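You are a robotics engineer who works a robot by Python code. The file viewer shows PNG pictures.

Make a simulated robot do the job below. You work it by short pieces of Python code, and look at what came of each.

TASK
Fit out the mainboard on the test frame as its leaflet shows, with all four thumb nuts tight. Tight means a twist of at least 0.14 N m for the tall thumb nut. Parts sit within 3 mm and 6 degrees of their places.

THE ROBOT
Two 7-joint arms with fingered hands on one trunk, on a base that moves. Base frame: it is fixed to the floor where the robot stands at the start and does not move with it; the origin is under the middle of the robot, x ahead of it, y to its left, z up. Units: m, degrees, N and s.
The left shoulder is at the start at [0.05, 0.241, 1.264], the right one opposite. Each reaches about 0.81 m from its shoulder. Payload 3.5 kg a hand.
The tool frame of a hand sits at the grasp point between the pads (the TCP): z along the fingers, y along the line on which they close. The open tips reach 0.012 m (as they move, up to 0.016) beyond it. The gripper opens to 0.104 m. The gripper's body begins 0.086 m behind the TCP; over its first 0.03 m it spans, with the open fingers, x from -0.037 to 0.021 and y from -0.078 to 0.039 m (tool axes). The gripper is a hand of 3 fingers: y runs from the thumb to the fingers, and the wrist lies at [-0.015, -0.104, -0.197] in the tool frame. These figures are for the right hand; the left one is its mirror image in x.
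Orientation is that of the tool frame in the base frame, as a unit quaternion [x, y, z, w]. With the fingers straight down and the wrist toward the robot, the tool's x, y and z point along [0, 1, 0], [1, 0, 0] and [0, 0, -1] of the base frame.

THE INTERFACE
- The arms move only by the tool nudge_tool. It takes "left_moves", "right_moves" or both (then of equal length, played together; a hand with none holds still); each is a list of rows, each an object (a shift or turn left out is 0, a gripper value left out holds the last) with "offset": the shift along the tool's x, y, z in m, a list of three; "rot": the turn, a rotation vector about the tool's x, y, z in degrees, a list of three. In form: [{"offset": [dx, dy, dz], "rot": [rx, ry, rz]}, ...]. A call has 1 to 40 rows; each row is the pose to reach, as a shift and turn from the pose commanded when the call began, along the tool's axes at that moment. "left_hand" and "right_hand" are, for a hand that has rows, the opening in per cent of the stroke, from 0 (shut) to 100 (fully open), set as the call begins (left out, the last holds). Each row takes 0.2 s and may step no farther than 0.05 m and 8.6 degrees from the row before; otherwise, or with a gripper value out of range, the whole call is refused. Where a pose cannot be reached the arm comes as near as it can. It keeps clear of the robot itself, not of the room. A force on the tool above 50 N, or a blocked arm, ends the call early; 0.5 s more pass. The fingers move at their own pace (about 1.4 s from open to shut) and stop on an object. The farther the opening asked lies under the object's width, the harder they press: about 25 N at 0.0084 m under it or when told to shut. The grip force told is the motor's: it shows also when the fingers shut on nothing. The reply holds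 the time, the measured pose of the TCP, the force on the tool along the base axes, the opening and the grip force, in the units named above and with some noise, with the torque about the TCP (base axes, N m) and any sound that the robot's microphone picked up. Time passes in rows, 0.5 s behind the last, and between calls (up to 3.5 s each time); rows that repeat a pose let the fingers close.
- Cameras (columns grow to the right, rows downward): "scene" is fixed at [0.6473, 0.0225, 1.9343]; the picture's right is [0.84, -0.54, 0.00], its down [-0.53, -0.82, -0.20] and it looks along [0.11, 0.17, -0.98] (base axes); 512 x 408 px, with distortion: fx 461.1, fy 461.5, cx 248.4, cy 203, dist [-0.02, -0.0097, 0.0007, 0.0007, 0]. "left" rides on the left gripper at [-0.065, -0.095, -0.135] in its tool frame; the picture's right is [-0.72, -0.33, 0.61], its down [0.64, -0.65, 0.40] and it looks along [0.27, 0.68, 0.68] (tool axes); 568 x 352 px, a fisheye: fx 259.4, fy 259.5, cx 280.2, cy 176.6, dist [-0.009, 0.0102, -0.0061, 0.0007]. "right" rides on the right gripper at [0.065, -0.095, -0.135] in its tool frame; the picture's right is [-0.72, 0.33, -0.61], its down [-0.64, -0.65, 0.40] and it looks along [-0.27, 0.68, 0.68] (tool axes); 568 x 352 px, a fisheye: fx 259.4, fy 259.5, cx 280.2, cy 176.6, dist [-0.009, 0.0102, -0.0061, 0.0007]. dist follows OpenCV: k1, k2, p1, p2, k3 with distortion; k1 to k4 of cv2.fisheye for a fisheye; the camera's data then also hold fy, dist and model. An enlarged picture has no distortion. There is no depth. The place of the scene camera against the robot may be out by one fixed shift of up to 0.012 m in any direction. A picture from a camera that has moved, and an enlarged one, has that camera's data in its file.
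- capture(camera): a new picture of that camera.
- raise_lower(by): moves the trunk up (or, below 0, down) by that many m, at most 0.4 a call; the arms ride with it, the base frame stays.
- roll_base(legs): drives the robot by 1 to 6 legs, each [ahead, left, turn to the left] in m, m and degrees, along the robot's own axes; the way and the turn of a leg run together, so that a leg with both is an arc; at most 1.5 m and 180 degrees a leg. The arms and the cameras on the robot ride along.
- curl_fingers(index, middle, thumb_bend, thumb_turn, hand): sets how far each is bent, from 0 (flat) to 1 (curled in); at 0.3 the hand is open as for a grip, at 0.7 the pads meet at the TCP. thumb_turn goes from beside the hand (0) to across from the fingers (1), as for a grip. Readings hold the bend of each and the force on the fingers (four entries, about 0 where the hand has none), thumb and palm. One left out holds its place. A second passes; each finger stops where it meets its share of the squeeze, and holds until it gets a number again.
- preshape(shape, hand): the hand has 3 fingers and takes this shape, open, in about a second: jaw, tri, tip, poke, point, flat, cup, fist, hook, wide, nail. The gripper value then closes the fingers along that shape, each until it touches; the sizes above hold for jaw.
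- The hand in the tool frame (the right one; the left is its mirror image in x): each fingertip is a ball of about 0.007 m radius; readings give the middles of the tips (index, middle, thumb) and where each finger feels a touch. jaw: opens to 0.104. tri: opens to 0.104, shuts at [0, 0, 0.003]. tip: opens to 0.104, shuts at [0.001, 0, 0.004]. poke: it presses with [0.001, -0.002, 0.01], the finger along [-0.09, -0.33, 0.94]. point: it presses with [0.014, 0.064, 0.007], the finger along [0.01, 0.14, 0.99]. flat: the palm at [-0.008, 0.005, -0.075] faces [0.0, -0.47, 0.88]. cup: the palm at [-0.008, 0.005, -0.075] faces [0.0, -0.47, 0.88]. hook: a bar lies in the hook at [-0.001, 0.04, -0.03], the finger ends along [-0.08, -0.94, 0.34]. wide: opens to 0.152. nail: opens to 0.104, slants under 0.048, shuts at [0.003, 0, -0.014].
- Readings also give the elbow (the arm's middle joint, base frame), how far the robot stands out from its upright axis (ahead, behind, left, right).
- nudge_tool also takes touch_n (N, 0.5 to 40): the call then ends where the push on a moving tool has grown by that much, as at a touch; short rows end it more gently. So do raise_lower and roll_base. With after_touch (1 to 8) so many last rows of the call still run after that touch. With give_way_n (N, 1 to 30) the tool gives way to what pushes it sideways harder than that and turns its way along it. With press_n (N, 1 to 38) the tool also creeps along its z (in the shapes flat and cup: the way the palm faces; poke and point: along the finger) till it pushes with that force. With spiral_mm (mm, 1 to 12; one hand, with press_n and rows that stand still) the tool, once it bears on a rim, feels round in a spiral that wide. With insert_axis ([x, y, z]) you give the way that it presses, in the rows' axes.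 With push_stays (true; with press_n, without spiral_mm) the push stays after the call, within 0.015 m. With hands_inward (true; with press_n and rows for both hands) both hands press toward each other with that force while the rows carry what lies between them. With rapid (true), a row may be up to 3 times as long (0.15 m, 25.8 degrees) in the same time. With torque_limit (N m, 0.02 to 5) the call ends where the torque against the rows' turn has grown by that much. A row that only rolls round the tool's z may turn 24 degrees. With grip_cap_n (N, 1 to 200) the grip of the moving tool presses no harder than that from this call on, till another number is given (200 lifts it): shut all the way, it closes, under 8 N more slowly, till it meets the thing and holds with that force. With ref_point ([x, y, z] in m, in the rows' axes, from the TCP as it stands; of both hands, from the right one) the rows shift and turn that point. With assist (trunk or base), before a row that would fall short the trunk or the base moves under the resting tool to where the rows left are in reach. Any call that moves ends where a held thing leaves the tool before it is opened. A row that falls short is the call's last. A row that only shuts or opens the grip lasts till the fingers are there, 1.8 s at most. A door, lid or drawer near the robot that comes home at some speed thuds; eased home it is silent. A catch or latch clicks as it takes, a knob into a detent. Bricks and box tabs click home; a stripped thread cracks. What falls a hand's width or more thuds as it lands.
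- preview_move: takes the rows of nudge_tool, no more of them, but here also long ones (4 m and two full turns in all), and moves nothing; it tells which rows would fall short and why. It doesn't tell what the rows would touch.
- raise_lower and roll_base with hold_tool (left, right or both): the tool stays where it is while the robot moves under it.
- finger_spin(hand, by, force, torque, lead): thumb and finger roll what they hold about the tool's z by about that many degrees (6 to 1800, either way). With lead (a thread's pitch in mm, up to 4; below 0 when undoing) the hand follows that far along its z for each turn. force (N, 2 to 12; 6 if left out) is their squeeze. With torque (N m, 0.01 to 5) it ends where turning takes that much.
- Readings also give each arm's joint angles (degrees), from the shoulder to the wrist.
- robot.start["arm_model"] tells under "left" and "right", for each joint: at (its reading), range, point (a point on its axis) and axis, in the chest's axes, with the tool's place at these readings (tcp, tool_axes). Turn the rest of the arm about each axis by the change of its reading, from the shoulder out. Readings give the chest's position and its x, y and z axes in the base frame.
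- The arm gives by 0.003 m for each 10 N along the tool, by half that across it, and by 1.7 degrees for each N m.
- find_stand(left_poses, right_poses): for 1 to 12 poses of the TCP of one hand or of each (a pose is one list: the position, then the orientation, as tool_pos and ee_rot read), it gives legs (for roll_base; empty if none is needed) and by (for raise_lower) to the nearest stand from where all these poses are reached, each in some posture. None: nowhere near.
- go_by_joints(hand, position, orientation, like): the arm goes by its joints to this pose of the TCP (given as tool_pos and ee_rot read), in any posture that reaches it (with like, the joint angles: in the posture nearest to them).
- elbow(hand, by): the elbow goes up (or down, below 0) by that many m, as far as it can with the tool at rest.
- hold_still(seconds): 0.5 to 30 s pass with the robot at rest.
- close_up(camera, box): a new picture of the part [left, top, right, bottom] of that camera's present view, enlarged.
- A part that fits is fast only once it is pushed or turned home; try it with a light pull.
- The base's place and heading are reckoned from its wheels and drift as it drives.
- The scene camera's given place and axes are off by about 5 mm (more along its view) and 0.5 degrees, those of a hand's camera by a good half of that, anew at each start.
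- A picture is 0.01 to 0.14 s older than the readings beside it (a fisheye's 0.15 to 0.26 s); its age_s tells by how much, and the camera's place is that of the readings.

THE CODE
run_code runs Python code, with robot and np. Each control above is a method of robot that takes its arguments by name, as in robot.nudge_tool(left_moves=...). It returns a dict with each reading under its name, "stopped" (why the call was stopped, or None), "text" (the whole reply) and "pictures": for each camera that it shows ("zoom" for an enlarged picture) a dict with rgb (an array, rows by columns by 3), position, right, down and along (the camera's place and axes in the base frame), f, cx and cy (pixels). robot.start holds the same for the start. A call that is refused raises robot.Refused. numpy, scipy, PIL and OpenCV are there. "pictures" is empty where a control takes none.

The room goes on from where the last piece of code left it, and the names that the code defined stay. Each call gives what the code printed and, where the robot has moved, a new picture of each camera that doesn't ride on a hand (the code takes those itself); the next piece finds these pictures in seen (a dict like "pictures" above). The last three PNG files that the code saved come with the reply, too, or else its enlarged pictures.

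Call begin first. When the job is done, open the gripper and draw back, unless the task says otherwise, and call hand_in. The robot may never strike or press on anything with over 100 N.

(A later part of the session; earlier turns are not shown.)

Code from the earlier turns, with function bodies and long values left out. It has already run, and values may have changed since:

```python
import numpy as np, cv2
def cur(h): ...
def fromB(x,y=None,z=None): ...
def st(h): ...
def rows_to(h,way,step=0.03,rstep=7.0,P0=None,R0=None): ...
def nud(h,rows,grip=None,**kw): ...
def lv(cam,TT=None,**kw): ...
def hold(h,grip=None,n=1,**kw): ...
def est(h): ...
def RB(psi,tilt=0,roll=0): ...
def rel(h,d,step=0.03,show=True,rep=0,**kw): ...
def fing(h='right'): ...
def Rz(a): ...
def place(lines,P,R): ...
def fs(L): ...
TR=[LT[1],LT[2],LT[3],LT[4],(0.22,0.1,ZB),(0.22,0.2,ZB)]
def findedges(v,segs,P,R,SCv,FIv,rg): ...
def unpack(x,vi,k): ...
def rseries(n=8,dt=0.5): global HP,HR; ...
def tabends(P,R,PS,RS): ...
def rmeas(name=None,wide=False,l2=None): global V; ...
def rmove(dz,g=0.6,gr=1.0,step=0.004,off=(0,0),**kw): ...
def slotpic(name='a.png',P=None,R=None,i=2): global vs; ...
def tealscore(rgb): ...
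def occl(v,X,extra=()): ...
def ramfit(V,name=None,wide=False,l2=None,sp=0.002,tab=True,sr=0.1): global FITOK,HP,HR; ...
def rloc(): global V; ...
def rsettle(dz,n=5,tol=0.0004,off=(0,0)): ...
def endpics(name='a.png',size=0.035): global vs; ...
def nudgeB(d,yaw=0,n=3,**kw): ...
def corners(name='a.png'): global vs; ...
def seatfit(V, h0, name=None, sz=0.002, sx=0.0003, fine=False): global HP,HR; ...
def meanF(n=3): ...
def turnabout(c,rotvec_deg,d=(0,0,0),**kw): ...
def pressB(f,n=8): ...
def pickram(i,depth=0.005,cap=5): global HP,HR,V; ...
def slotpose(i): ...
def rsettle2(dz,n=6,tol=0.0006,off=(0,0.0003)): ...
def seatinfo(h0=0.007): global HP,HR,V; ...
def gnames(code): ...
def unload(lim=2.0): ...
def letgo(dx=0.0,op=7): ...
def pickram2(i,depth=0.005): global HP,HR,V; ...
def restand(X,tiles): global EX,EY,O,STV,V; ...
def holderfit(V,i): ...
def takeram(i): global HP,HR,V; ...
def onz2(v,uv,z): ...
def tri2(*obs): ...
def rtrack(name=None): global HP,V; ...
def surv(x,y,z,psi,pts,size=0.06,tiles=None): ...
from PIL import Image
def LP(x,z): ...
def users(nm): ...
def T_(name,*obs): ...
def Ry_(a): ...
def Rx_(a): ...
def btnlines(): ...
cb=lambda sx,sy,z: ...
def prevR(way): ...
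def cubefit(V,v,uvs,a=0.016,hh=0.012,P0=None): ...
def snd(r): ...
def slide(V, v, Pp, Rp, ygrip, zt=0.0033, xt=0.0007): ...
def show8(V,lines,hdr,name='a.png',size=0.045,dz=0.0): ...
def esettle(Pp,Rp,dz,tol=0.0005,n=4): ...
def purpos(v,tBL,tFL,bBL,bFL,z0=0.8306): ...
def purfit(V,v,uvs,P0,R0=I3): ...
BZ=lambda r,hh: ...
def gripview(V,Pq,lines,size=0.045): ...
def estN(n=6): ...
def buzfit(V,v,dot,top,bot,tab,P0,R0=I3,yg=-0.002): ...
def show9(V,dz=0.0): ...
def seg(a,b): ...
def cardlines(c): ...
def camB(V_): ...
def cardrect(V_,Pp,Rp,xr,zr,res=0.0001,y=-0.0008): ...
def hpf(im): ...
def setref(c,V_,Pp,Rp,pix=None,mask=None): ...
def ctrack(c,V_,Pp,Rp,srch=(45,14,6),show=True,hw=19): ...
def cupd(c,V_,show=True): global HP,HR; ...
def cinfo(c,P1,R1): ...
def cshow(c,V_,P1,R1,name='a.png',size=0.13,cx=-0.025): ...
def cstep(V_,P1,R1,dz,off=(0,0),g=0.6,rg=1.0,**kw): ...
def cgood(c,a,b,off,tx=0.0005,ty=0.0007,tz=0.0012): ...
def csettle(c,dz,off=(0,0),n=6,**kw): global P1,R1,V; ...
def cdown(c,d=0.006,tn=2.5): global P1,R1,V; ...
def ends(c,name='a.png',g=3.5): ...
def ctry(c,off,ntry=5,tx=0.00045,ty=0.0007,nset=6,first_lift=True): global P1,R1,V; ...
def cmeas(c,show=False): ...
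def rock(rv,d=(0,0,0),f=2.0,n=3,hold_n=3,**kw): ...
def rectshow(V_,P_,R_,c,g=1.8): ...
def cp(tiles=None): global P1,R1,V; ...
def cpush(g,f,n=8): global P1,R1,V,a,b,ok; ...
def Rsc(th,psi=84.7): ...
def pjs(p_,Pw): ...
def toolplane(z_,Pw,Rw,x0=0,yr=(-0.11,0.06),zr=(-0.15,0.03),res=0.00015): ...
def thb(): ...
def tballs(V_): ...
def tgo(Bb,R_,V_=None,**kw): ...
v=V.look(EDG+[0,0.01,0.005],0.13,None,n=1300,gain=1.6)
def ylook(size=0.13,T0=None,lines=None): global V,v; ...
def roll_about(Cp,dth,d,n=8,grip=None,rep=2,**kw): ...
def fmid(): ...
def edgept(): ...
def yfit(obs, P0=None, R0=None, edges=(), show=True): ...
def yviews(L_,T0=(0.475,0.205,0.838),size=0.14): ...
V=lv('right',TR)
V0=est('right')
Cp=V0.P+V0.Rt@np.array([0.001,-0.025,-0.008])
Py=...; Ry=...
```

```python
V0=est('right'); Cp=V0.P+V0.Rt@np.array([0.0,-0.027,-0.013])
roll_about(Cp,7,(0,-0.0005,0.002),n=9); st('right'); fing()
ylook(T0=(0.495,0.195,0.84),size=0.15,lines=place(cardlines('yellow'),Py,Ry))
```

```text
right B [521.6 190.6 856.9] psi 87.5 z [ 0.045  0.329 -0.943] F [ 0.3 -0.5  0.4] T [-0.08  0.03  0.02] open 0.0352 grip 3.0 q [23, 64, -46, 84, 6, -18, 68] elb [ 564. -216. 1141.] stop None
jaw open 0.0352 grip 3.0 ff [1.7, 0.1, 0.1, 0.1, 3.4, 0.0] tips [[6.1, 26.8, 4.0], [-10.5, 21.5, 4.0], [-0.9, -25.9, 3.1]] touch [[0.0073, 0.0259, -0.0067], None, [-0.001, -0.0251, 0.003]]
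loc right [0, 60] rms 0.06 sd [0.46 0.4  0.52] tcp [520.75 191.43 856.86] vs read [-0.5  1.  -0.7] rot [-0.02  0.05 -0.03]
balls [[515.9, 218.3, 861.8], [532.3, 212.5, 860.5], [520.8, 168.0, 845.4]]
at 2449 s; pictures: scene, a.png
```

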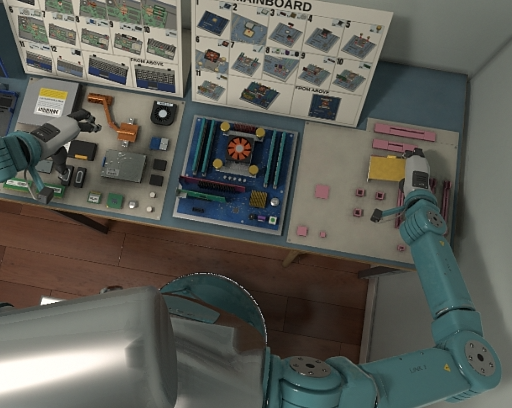

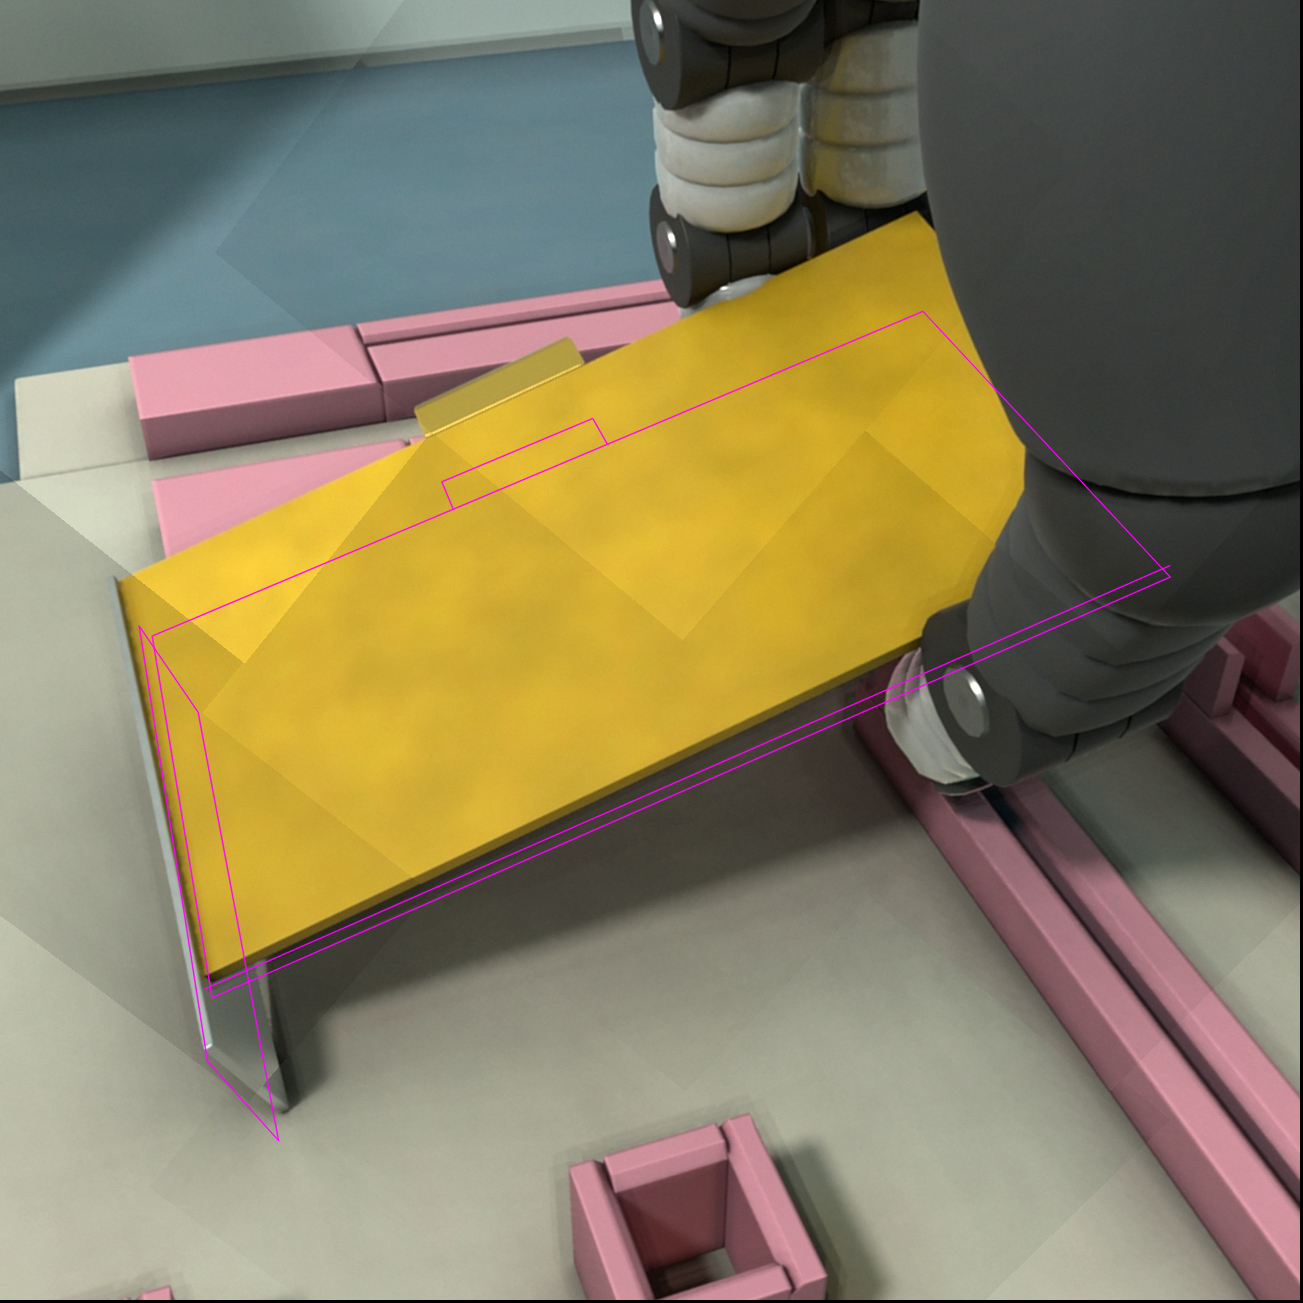

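```python
Py,Ry=yfit([(v,(-48.2,0.8,0),(119,582)),(v,(-48.2,0.8,54),(206,974)),(v,(-48.7,1.6,62),(208,1046)),(v,(-48.7,-14.4,62),(286,1110)),(v,(-10,0.9,-5.5),(415,408)),(v,(10,0.9,-5.5),(569,338)),(v,(-10,0.9,0),(426,436)),(v,(10,0.9,0),(584,363)),(v,(51.8,0.8,0),(917,211))],Py,Ry,edges=[(v,(-48.2,0.8,54),(51.8,0.8,54),(918,637))])
print([(Ry.T@(b_-Py)*1000).round(1) for b_ in tballs(V)])
```

```text
res [ 1.2 -2.1 -2.8 -0.   1.6  1.5  0.2  0.7 -0.8  0.1  1.3 -2.1  0.7  1.2  1.7  0.5 -2.5  0.9  1. ]
  BL [439.6 216.9 846.9]
  BR [534.3 213.6 879. ]
  FL [441.1 163.9 837. ]
  FR [535.7 160.5 869.1]
  F30 [515.1 161.2 862.1]
  brk far low [443.4 219.4 834.1]
  brk front low [445.1 158.5 822.7]
  tab [485.1 220.7 863.4]
  x [ 0.946 -0.033  0.321] z [ 0.027 -0.983 -0.183]
[array([ 28.7, -11.7,  -2. ]), array([ 44. , -17.1,   4.4]), array([ 29.8, -19.4,  50.6])]
at 2449 s; pictures: none, as the robot has not moved
```

```python
V0=est('right'); Cp=V0.P+V0.Rt@np.array([0.0,-0.027,-0.013])
roll_about(Cp,1.5,(0,-0.0007,0.0015),n=3,rep=0)
rel('right',(0.016,0,0),step=0.001,rep=2,touch_n=3); fing()
ylook(T0=(0.50,0.195,0.845),size=0.15,lines=place(cardlines('yellow'),Py+[0.016,0,0],Ry))
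```

```text
right B [538.3 191.5 860.7] psi 87.7 z [ 0.046  0.354 -0.934] F [0.3 0.4 0. ] T [ 0.01  0.01 -0.01] open 0.0343 grip 2.2 q [20, 64, -43, 82, 4, -15, 68] elb [ 562. -221. 1140.] stop None
jaw open 0.0343 grip 2.2 ff [2.2, 0.1, 0.0, 0.0, 2.3, 0.1] tips [[6.0, 24.2, 4.1], [-10.5, 21.5, 4.0], [0.0, -25.8, 3.3]] touch [[0.0065, 0.0271, -0.0085], None, [-0.0001, -0.0255, -0.016]]
loc right [0, 62] rms 0.05 sd [0.47 0.43 0.54] tcp [536.53 192.53 860.2 ] vs read [-1.6  1.  -1. ] rot [-0.02  0.01  0.02]
balls [[531.7, 216.9, 864.8], [548.0, 213.5, 864.5], [535.7, 169.6, 847.9]]
at 2454 s; pictures: scene, a.png
```

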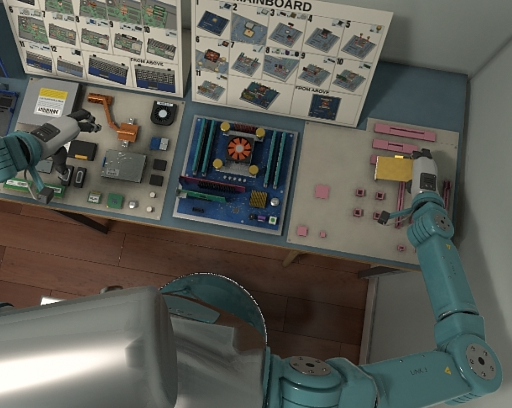

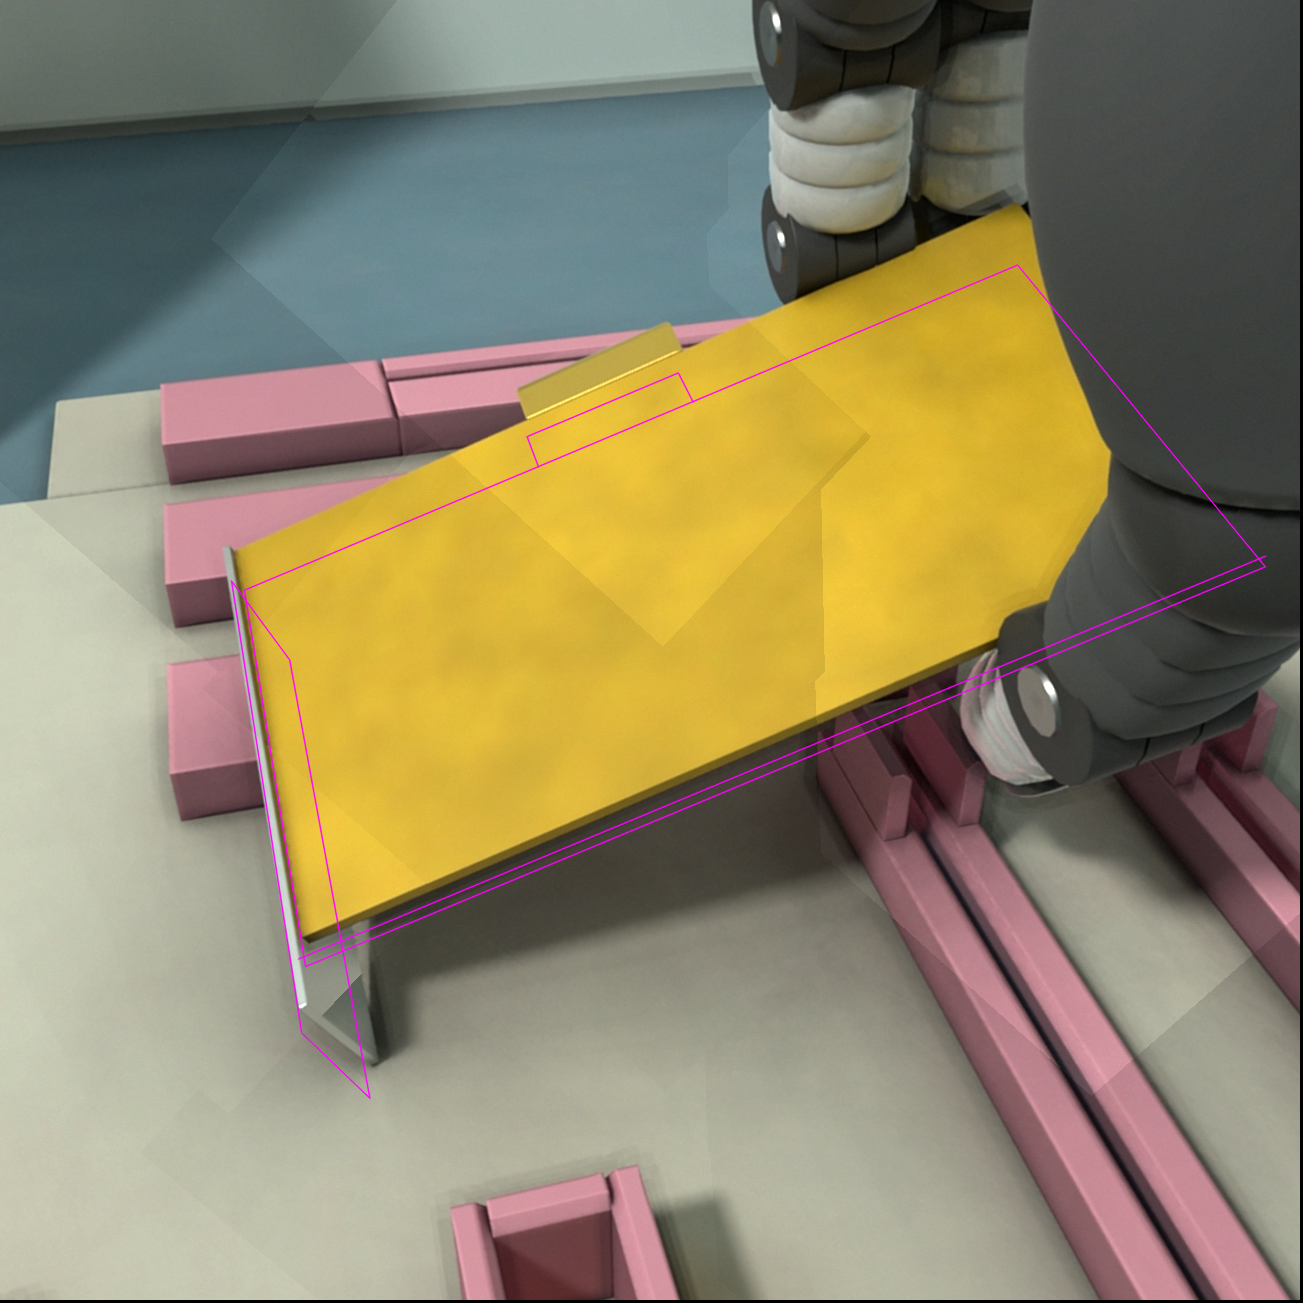

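```python
V0=est('right'); Cp=V0.P+V0.Rt@np.array([0.0,-0.0255,-0.016]); print(Cp*1000)
roll_about(Cp,-9,(0.001,0,-0.002),n=10,touch_n=3); st('right'); fing()
print((np.array(tballs(est('right')))*1000).round(1))
ylook(T0=(0.50,0.195,0.845),size=0.15,lines=[])
```

```text
[536.3526 162.0478 866.9803]
right B [539.  189.9 853.3] psi 87.6 z [ 0.043  0.206 -0.978] F [ 0.3 -0.5 -1.1] T [ 0.01 -0.01  0.01] open 0.035 grip 1.8 q [40, 67, -66, 80, 28, -18, 54] elb [ 566. -193. 1170.] stop None
jaw open 0.035 grip 1.8 ff [2.1, 0.1, 0.1, 0.0, 2.1, 0.0] tips [[6.0, 24.2, 4.1], [-10.5, 21.5, 4.0], [-2.0, -25.3, 1.6]] touch [[0.0066, 0.0271, -0.0103], None, [0.0004, -0.0261, -0.0169]]
[[534.  213.9 854.2]
 [550.4 210.4 854.3]
 [539.9 164.6 846.6]]
no loc; tcp [538.9 189.1 853.4]
balls [[534.0, 213.9, 854.2], [550.4, 210.4, 854.3], [539.9, 164.6, 846.6]]
at 2456 s; pictures: scene, a.png
```

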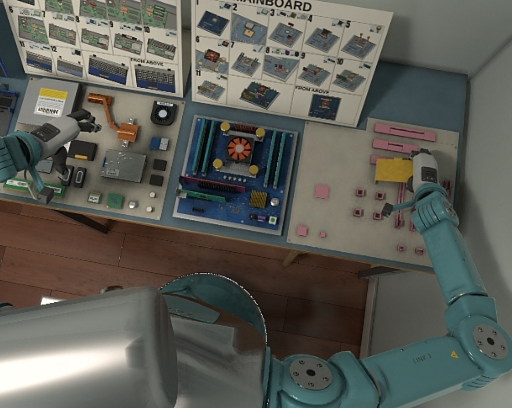

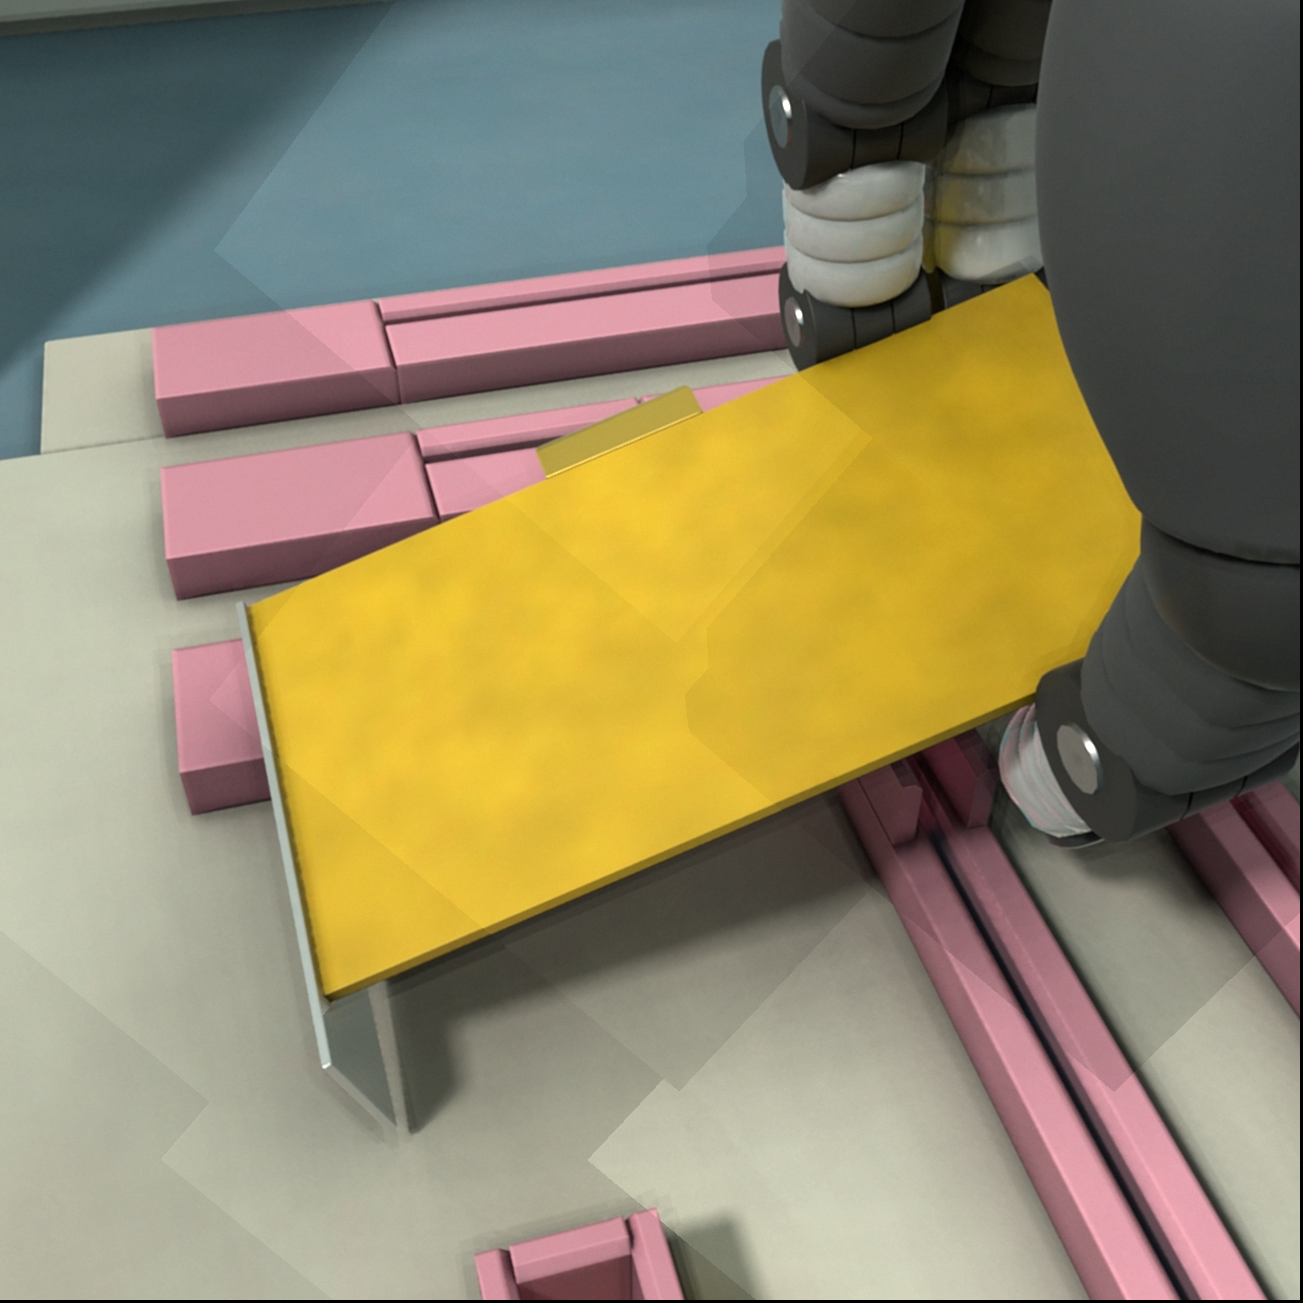

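```python
for g_,P_,pit in [(39,(0.540,0.1905,0.851),10),(43,(0.541,0.1915,0.8485),7.5),(47,(0.542,0.1925,0.846),5),(51,(0.543,0.1935,0.8443),3)]:
    V0=est('right'); R_=Rz(-1)@Ry_(-2.3+(12-pit)*0.4)@Rx_(pit)@RB(90)
    rows=rows_to('right',[(fromB(np.array(P_)),np.array(cur('right')[1])@(V0.Rt.T@R_))],0.001,1.0)
    nud('right',rows+[rows[-1]]*2,g_,touch_n=3); st('right'); fing()
ylook(T0=(0.50,0.195,0.845),size=0.15,lines=[])
```

```text
right B [539.2 189.7 850.8] psi 89.3 z [ 0.026  0.177 -0.984] F [-0.7 -0.5 -0.5] T [ 0.02 -0.02  0.  ] open 0.0386 grip 0.1 q [46, 67, -74, 77, 39, -16, 46] elb [ 567. -183. 1174.] stop None
jaw open 0.0386 grip 0.1 ff [0.1, 0.0, 0.0, 0.0, 0.2, 0.0] tips [[6.4, 28.7, 3.9], [-11.6, 25.0, 3.2], [-1.6, -26.3, 3.0]] touch None
right B [541.7 192.3 847.5] psi 89.0 z [ 0.014  0.125 -0.992] F [-0.1  0.1 -0.3] T [-0.04  0.02  0.  ] open 0.0428 grip 0.0 q [55, 67, -84, 75, 50, -15, 39] elb [ 564. -170. 1187.] stop None
jaw open 0.0428 grip 0.0 ff [0.0, 0.0, 0.1, 0.0, 0.2, 0.0] tips [[6.1, 30.2, 2.8], [-10.8, 27.4, 4.2], [-1.7, -29.3, 3.4]] touch None
right B [542.5 193.4 847.5] psi 88.8 z [-0.007  0.091 -0.996] F [-0.5 -0.6  0.5] T [-0.   -0.01  0.01] open 0.0486 grip 0.0 q [60, 66, -89, 72, 62, -16, 30] elb [ 560. -161. 1190.] stop None
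jaw open 0.0486 grip 0.0 ff [0.0, 0.0, 0.0, 0.0, 0.2, 0.0] tips [[6.3, 32.3, 4.0], [-10.6, 32.4, 4.0], [-0.3, -32.3, 2.8]] touch None
right B [541.7 191.6 845.1] psi 88.8 z [-0.021  0.05  -0.999] F [-0.1 -0.1  0. ] T [-0.02 -0.02  0.02] open 0.0529 grip 0.0 q [62, 65, -92, 70, 72, -17, 22] elb [ 561. -154. 1191.] stop None
jaw open 0.0529 grip 0.0 ff [0.0, 0.2, 0.1, 0.1, 0.2, 0.0] tips [[5.6, 33.2, 4.3], [-10.8, 33.1, 4.1], [0.7, -35.1, 3.4]] touch None
no loc; tcp [541.5 191.1 845.1]
balls [[536.5, 224.6, 842.7], [552.9, 224.2, 842.5], [540.0, 156.3, 839.9]]
at 2462 s; pictures: scene, a.png
```

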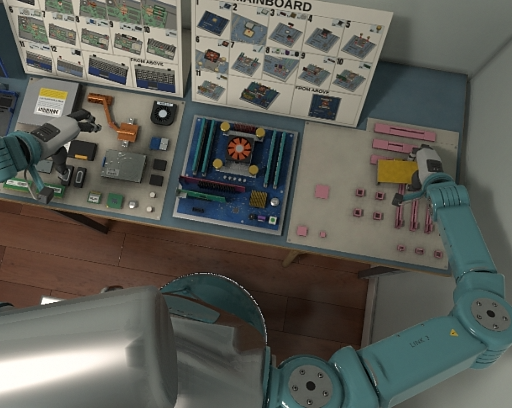

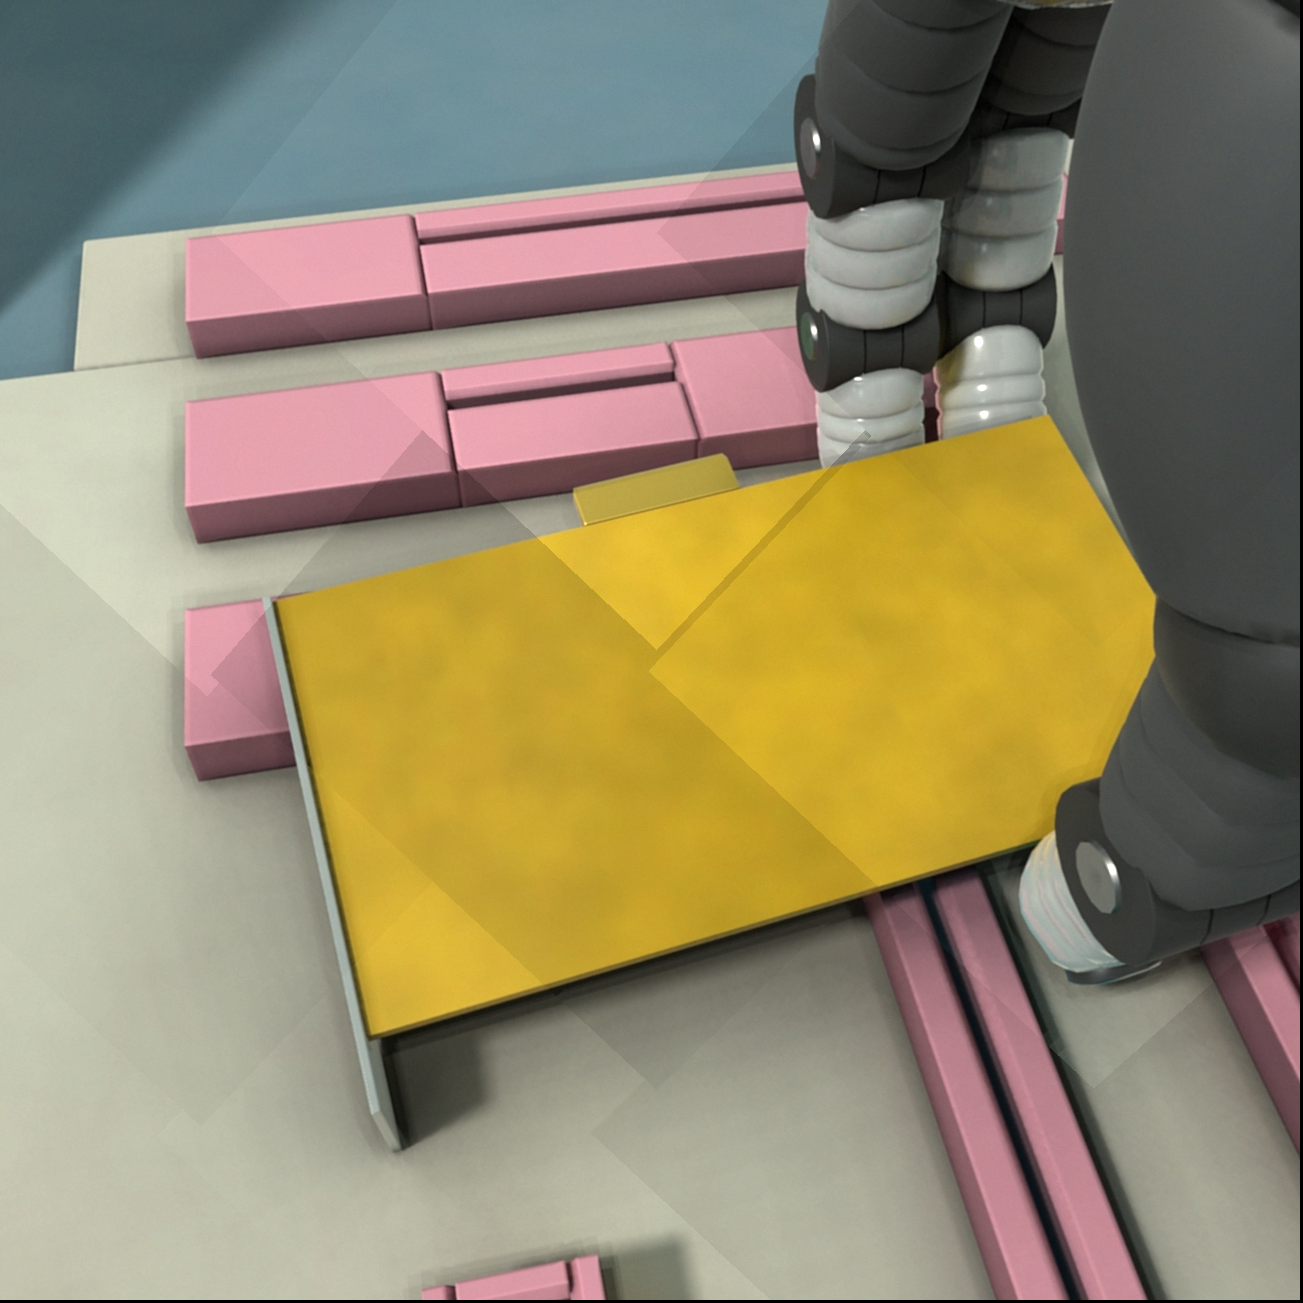

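```python
Py,Ry=yfit([(v,(-48.2,0.8,0),(273,602)),(v,(-48.2,0.8,54),(369,1034)),(v,(-48.7,1.6,62),(376,1112)),(v,(-48.7,-14.4,62),(398,1150)),(v,(-10,0.9,-5.5),(573,489)),(v,(10,0.9,-5.5),(724,454)),(v,(-10,0.9,0),(585,524)),(v,(10,0.9,0),(738,487)),(v,(51.8,0.8,0),(1049,415))],Py+[0.018,0,0],Ry,edges=[(v,(-48.2,0.8,54),(51.8,0.8,54),(1045,839))])
print([(Ry.T@(b_-Py)*1000).round(1) for b_ in tballs(V)])
```

```text
res [ 0.4 -1.6 -2.6  1.6  0.9  0.9  0.  -0.8  0.1  1.   2.  -0.2  0.3  0.8  2.2  0.5 -2.5 -0.8  1.6]
  BL [457.9 210.6 844.3]
  BR [557.3 220.8 847.5]
  FL [463.6 157.6 835.6]
  FR [563.  167.8 838.8]
  F30 [541.3 165.6 838.1]
  brk far low [457.5 212.7 830.9]
  brk front low [464.  151.9 820.9]
  tab [505.2 220.9 846.7]
  x [0.994 0.102 0.032] z [ 0.106 -0.981 -0.161]
[array([31.4, -5.9, -5.2]), array([47.6, -6.3, -3. ]), array([27.8,  2.5, 62.7])]
at 2462 s; pictures: none, as the robot has not moved
```

```python
rel('right',(0,0.004,0),step=0.001,rep=0,show=False)
hold('right',57,3); fing()
hold('right',64,3); fing()
rel('right',(0,0,0.035),step=0.005,rep=0,show=False)
YV4=yviews([((0.565,0.165,0.915),75)],T0=(0.505,0.19,0.84))
Image.fromarray(YV4[0][1]['rgb']).save('a.png'); st('right')
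```

```text
jaw open 0.0574 grip 0.1 ff [0.0, 0.1, 0.0, 0.0, 0.1, 0.1] tips [[6.6, 37.5, 3.6], [-10.6, 37.4, 3.7], [-0.1, -36.8, 3.2]] touch None
jaw open 0.0646 grip 0.1 ff [0.0, 0.0, 0.0, 0.0, 0.0, 0.0] tips [[5.9, 40.5, 3.9], [-10.6, 40.0, 4.6], [-0.5, -41.3, 3.5]] touch None
loc right [0, 97] rms 0.06 sd [0.44 0.42 0.57] tcp [564.75 167.37 915.85] vs read [-0.2  1.6  0.3] rot [ 0.07  0.03 -0.  ]
right B [564.7 165.6 915.1] psi 87.8 z [ 0.003  0.257 -0.966] F [-0.1 -0.5  0.6] T [0.02 0.01 0.03] open 0.0646 grip 0.1 q [49, 81, -76, 89, 31, -12, 59] elb [ 591. -224. 1226.] stop None
at 2468 s; pictures: scene, a.png
```

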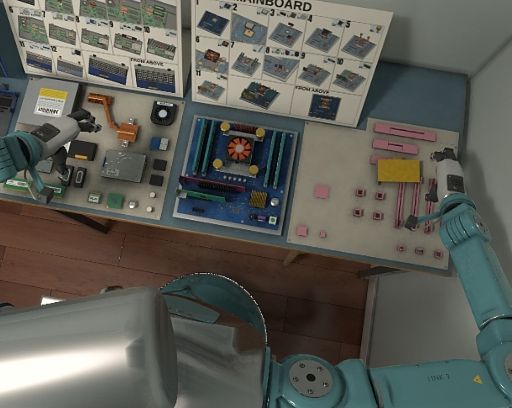

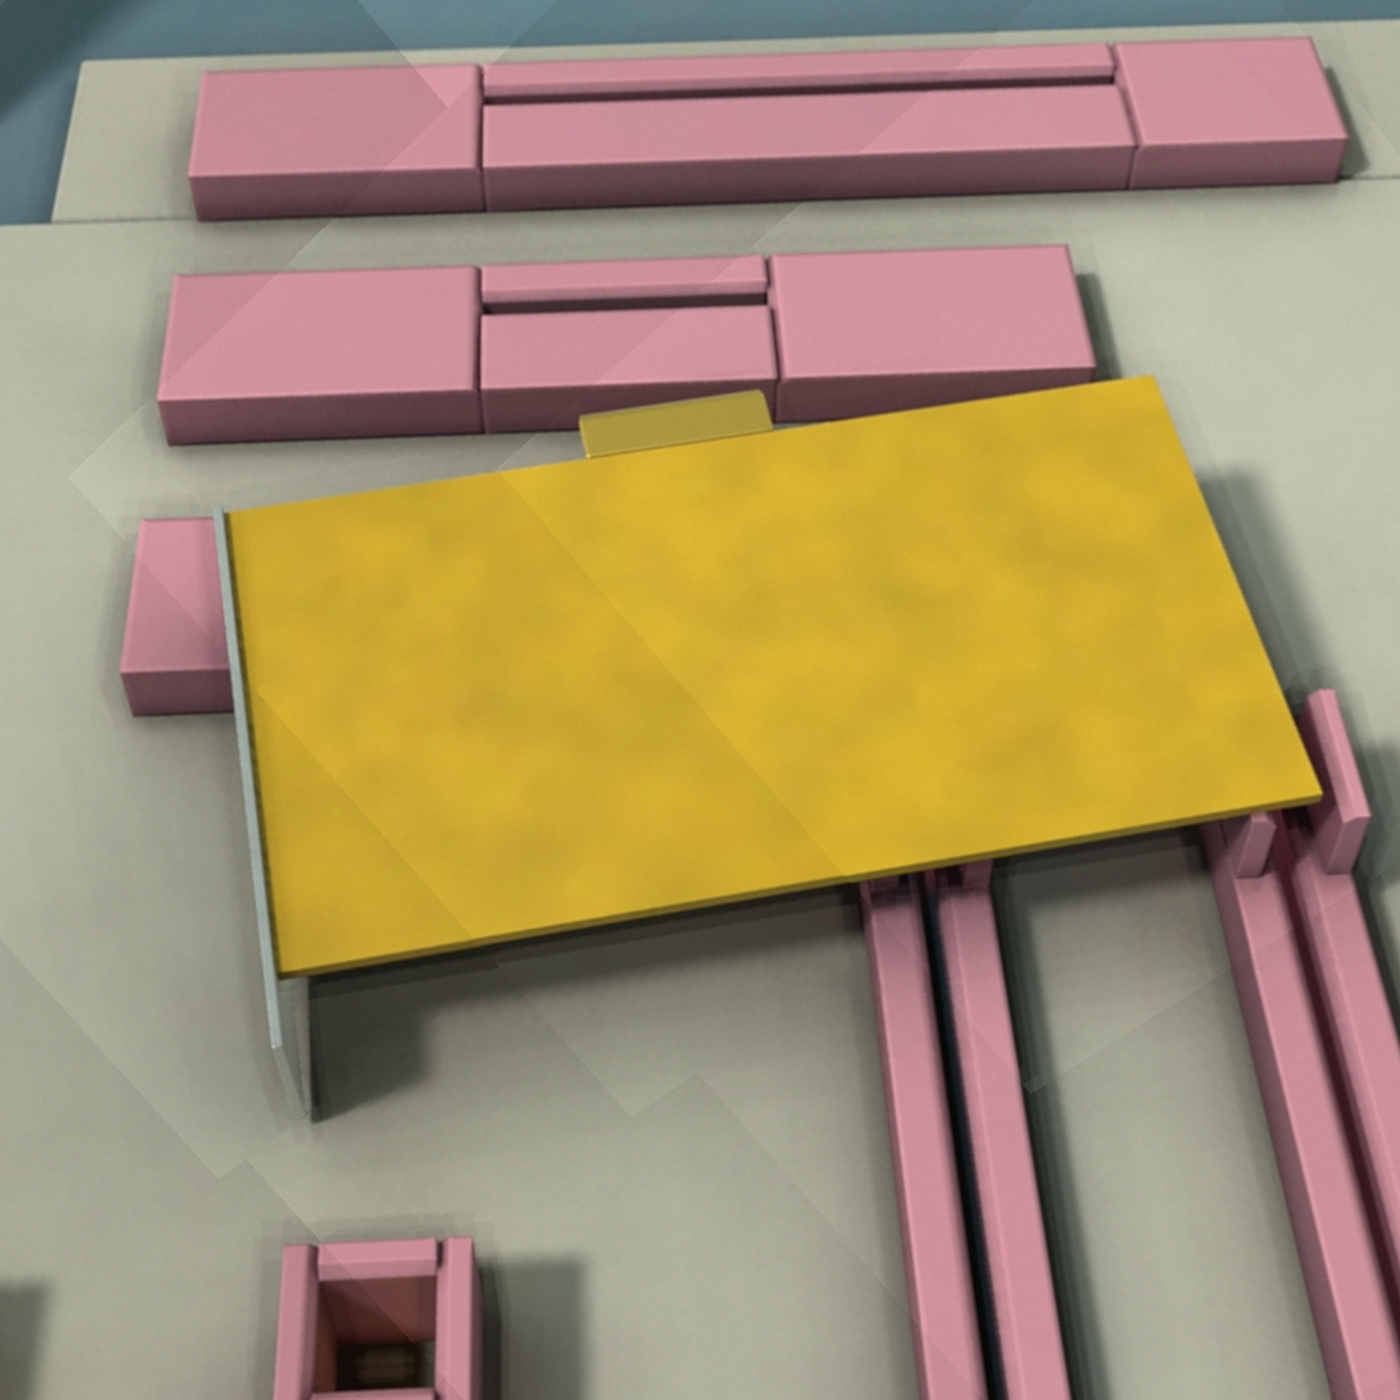

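```python
va=YV4[0][1]
Py,Ry=yfit([(va,(-48.2,0.8,0),(226,514)),(va,(-48.2,0.8,54),(279,972)),(va,(-48.7,1.6,62),(275,1045)),(va,(-10,0.9,-5.5),(579,417)),(va,(10,0.9,-5.5),(760,390)),(va,(-10,0.9,0),(587,457)),(va,(10,0.9,0),(773,430)),(va,(51.8,0.8,0),(1154,375)),(va,(51.8,0.8,54),(1322,794)),(va,(-48.7,-14.4,62),(303,1115))],Py,Ry)
print('guide2 L',onz2(va,(1258,813),0.8394), 'guide2 R',onz2(va,(1369,815),0.8394))
```

```text
res [-0.5 -2.2 -3.2 -1.7  2.5  1.2  1.3  0.8  3.7  0.9  2.   0.1  1.5 -0.5 -2.6 -1.  -2.9 -2.1 -1.3  4.1]
  BL [457.  213.1 844.3]
  BR [556.  227.3 845.8]
  FL [464.7 160.  838.5]
  FR [563.7 174.2 840. ]
  F30 [542.1 171.1 839.7]
  brk far low [456.4 214.5 830.8]
  brk front low [465.3 153.5 824.1]
  tab [503.9 225.4 845.6]
  x [0.99  0.142 0.015] z [ 0.143 -0.984 -0.107]
guide2 L [0.5581 0.1735 0.8394] guide2 R [0.5687 0.1727 0.8394]
at 2468 s; pictures: none, as the robot has not moved
```

```python
TH=np.array([0.0,-0.0413,0.0033]); R80=Rsc(78,88)
tgo(np.array([0.475,0.150,0.875]),R80,None,step=0.015,rep=1)
V=lv('right',TR); tgo(np.array([0.475,0.1505,0.8395]),R80,V if V.loc else None,step=0.004,rep=2,touch_n=2)
print((np.array(tballs(est('right')))*1000).round(1))
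rel('right',(0,0.0125,0.001),step=0.001,rep=2,touch_n=2.5)
print((np.array(tballs(est('right')))*1000).round(1))
rel('right',(0,-0.006,0),step=0.002,rep=0,show=False)
rel('right',(0,0,0.035),step=0.008,rep=0,show=False)
YV4=yviews([((0.565,0.165,0.915),75)],T0=(0.505,0.19,0.84))
Image.fromarray(YV4[0][1]['rgb']).save('a.png'); st('right')
```

```text
right B [476.4 190.5 886.2] psi 88.0 z [ 0.011  0.21  -0.978] F [ 0.3 -0.2  0.5] T [0.   0.01 0.02] open 0.0646 grip 0.0 q [49, 70, -74, 94, 21, -28, 67] elb [ 572. -187. 1191.] stop None
loc right [0, 68] rms 0.06 sd [0.53 0.39 0.56] tcp [479.76 189.76 888.7 ] vs read [ 3.4 -0.1  1.7] rot [ 0.07 -0.01 -0.05]
right B [473.6 187.8 849.3] psi 88.5 z [ 0.006  0.209 -0.978] F [-0.7 -0.4  0.1] T [0.   0.   0.02] open 0.0645 grip 0.0 q [44, 66, -72, 88, 15, -24, 71] elb [ 561. -183. 1166.] stop None
[[468.7 228.4 854. ]
 [485.2 227.7 853.2]
 [473.  148.2 837.3]]
right B [474.4 200.1 850.2] psi 88.5 z [ 0.008  0.209 -0.978] F [ 0.5 -0.5 -0.4] T [ 0.01 -0.02  0.03] open 0.0646 grip 0.0 q [46, 64, -74, 85, 18, -24, 68] elb [ 558. -175. 1167.] stop None
[[470.4 241.3 855.5]
 [486.9 240.5 854.8]
 [474.6 161.1 838.7]]
loc right [0, 87] rms 0.06 sd [0.49 0.45 0.58] tcp [564.96 163.84 913.16] vs read [-1.3  1.5 -0.1] rot [0.01 0.06 0.  ]
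right B [566.6 163.3 913.5] psi 87.7 z [ 0.006  0.252 -0.968] F [ 0.1 -0.5 -0.4] T [-0.   -0.01  0.02] open 0.0645 grip 0.2 q [47, 81, -74, 90, 28, -13, 61] elb [ 592. -227. 1227.] stop None
at 2480 s; pictures: scene, a.png
```

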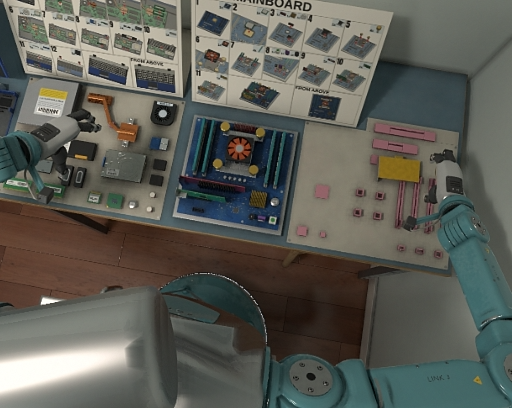

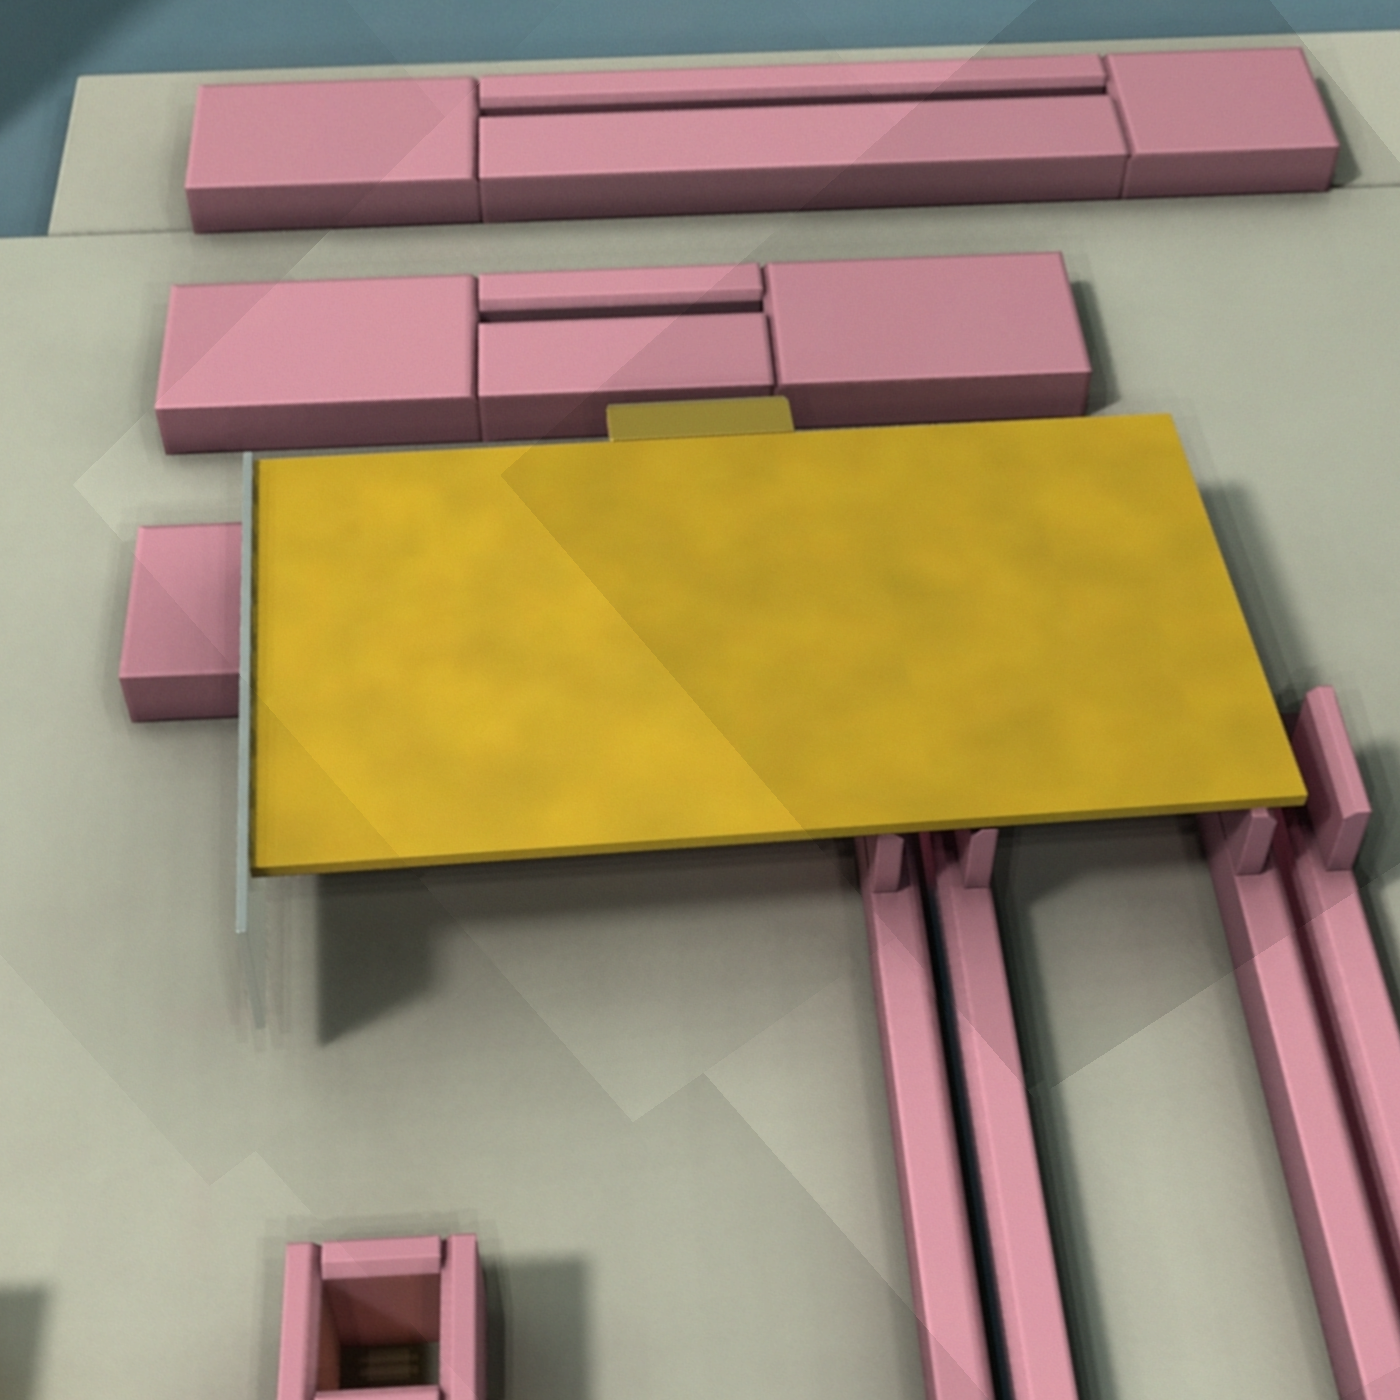

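```python
va=YV4[0][1]
hold('right',20,3)
YV5=yviews([((0.575,0.175,0.895),55)],T0=(0.505,0.19,0.84))
Image.fromarray(YV5[0][1]['rgb']).save('a.png'); st('right')
OBS4=[(va,(-48.2,0.8,0),(254,461)),(va,(-48.2,0.8,54),(251,867)),(va,(-48.7,1.6,62),(241,931)),(va,(-10,0.9,-5.5),(607,406)),(va,(10,0.9,-5.5),(787,397)),(va,(-10,0.9,0),(610,441)),(va,(10,0.9,0),(795,431)),(va,(51.8,0.8,0),(1171,413)),(va,(51.8,0.8,54),(1307,795))]
Py,Ry=yfit(OBS4,Py,Ry)
```

```text
loc right [0, 147] rms 0.06 sd [0.29 0.29 0.41] tcp [576.22 174.63 894.32] vs read [ 0.7  0.7 -0.6] rot [-0.04  0.09 -0.06]
right B [575.8 174.1 894.9] psi 88.5 z [ 0.023  0.575 -0.818] F [ 0.5 -0.6  0.1] T [-0.04 -0.03  0.01] open 0.022 grip 0.0 q [-5, 54, -4, 81, -37, 2, 92] elb [ 545. -281. 1096.] stop None
res [-0.6 -1.4 -1.9 -0.8  0.6  2.1  0.5  0.4  1.4  0.6  2.1 -0.2  0.4  0.5 -2.1  0.2 -0.2 -1.4]
  BL [459.4 221.5 844. ]
  BR [559.1 227.1 840.2]
  FL [462.4 167.6 844. ]
  FR [562.2 173.2 840.1]
  F30 [540.4 172.  841. ]
  brk far low [458.2 221.4 830.5]
  brk front low [461.7 159.5 830.5]
  tab [507.1 229.7 842.2]
  x [ 0.998  0.057 -0.039] z [ 0.057 -0.998 -0.   ]
at 2483 s; pictures: scene, a.png
```

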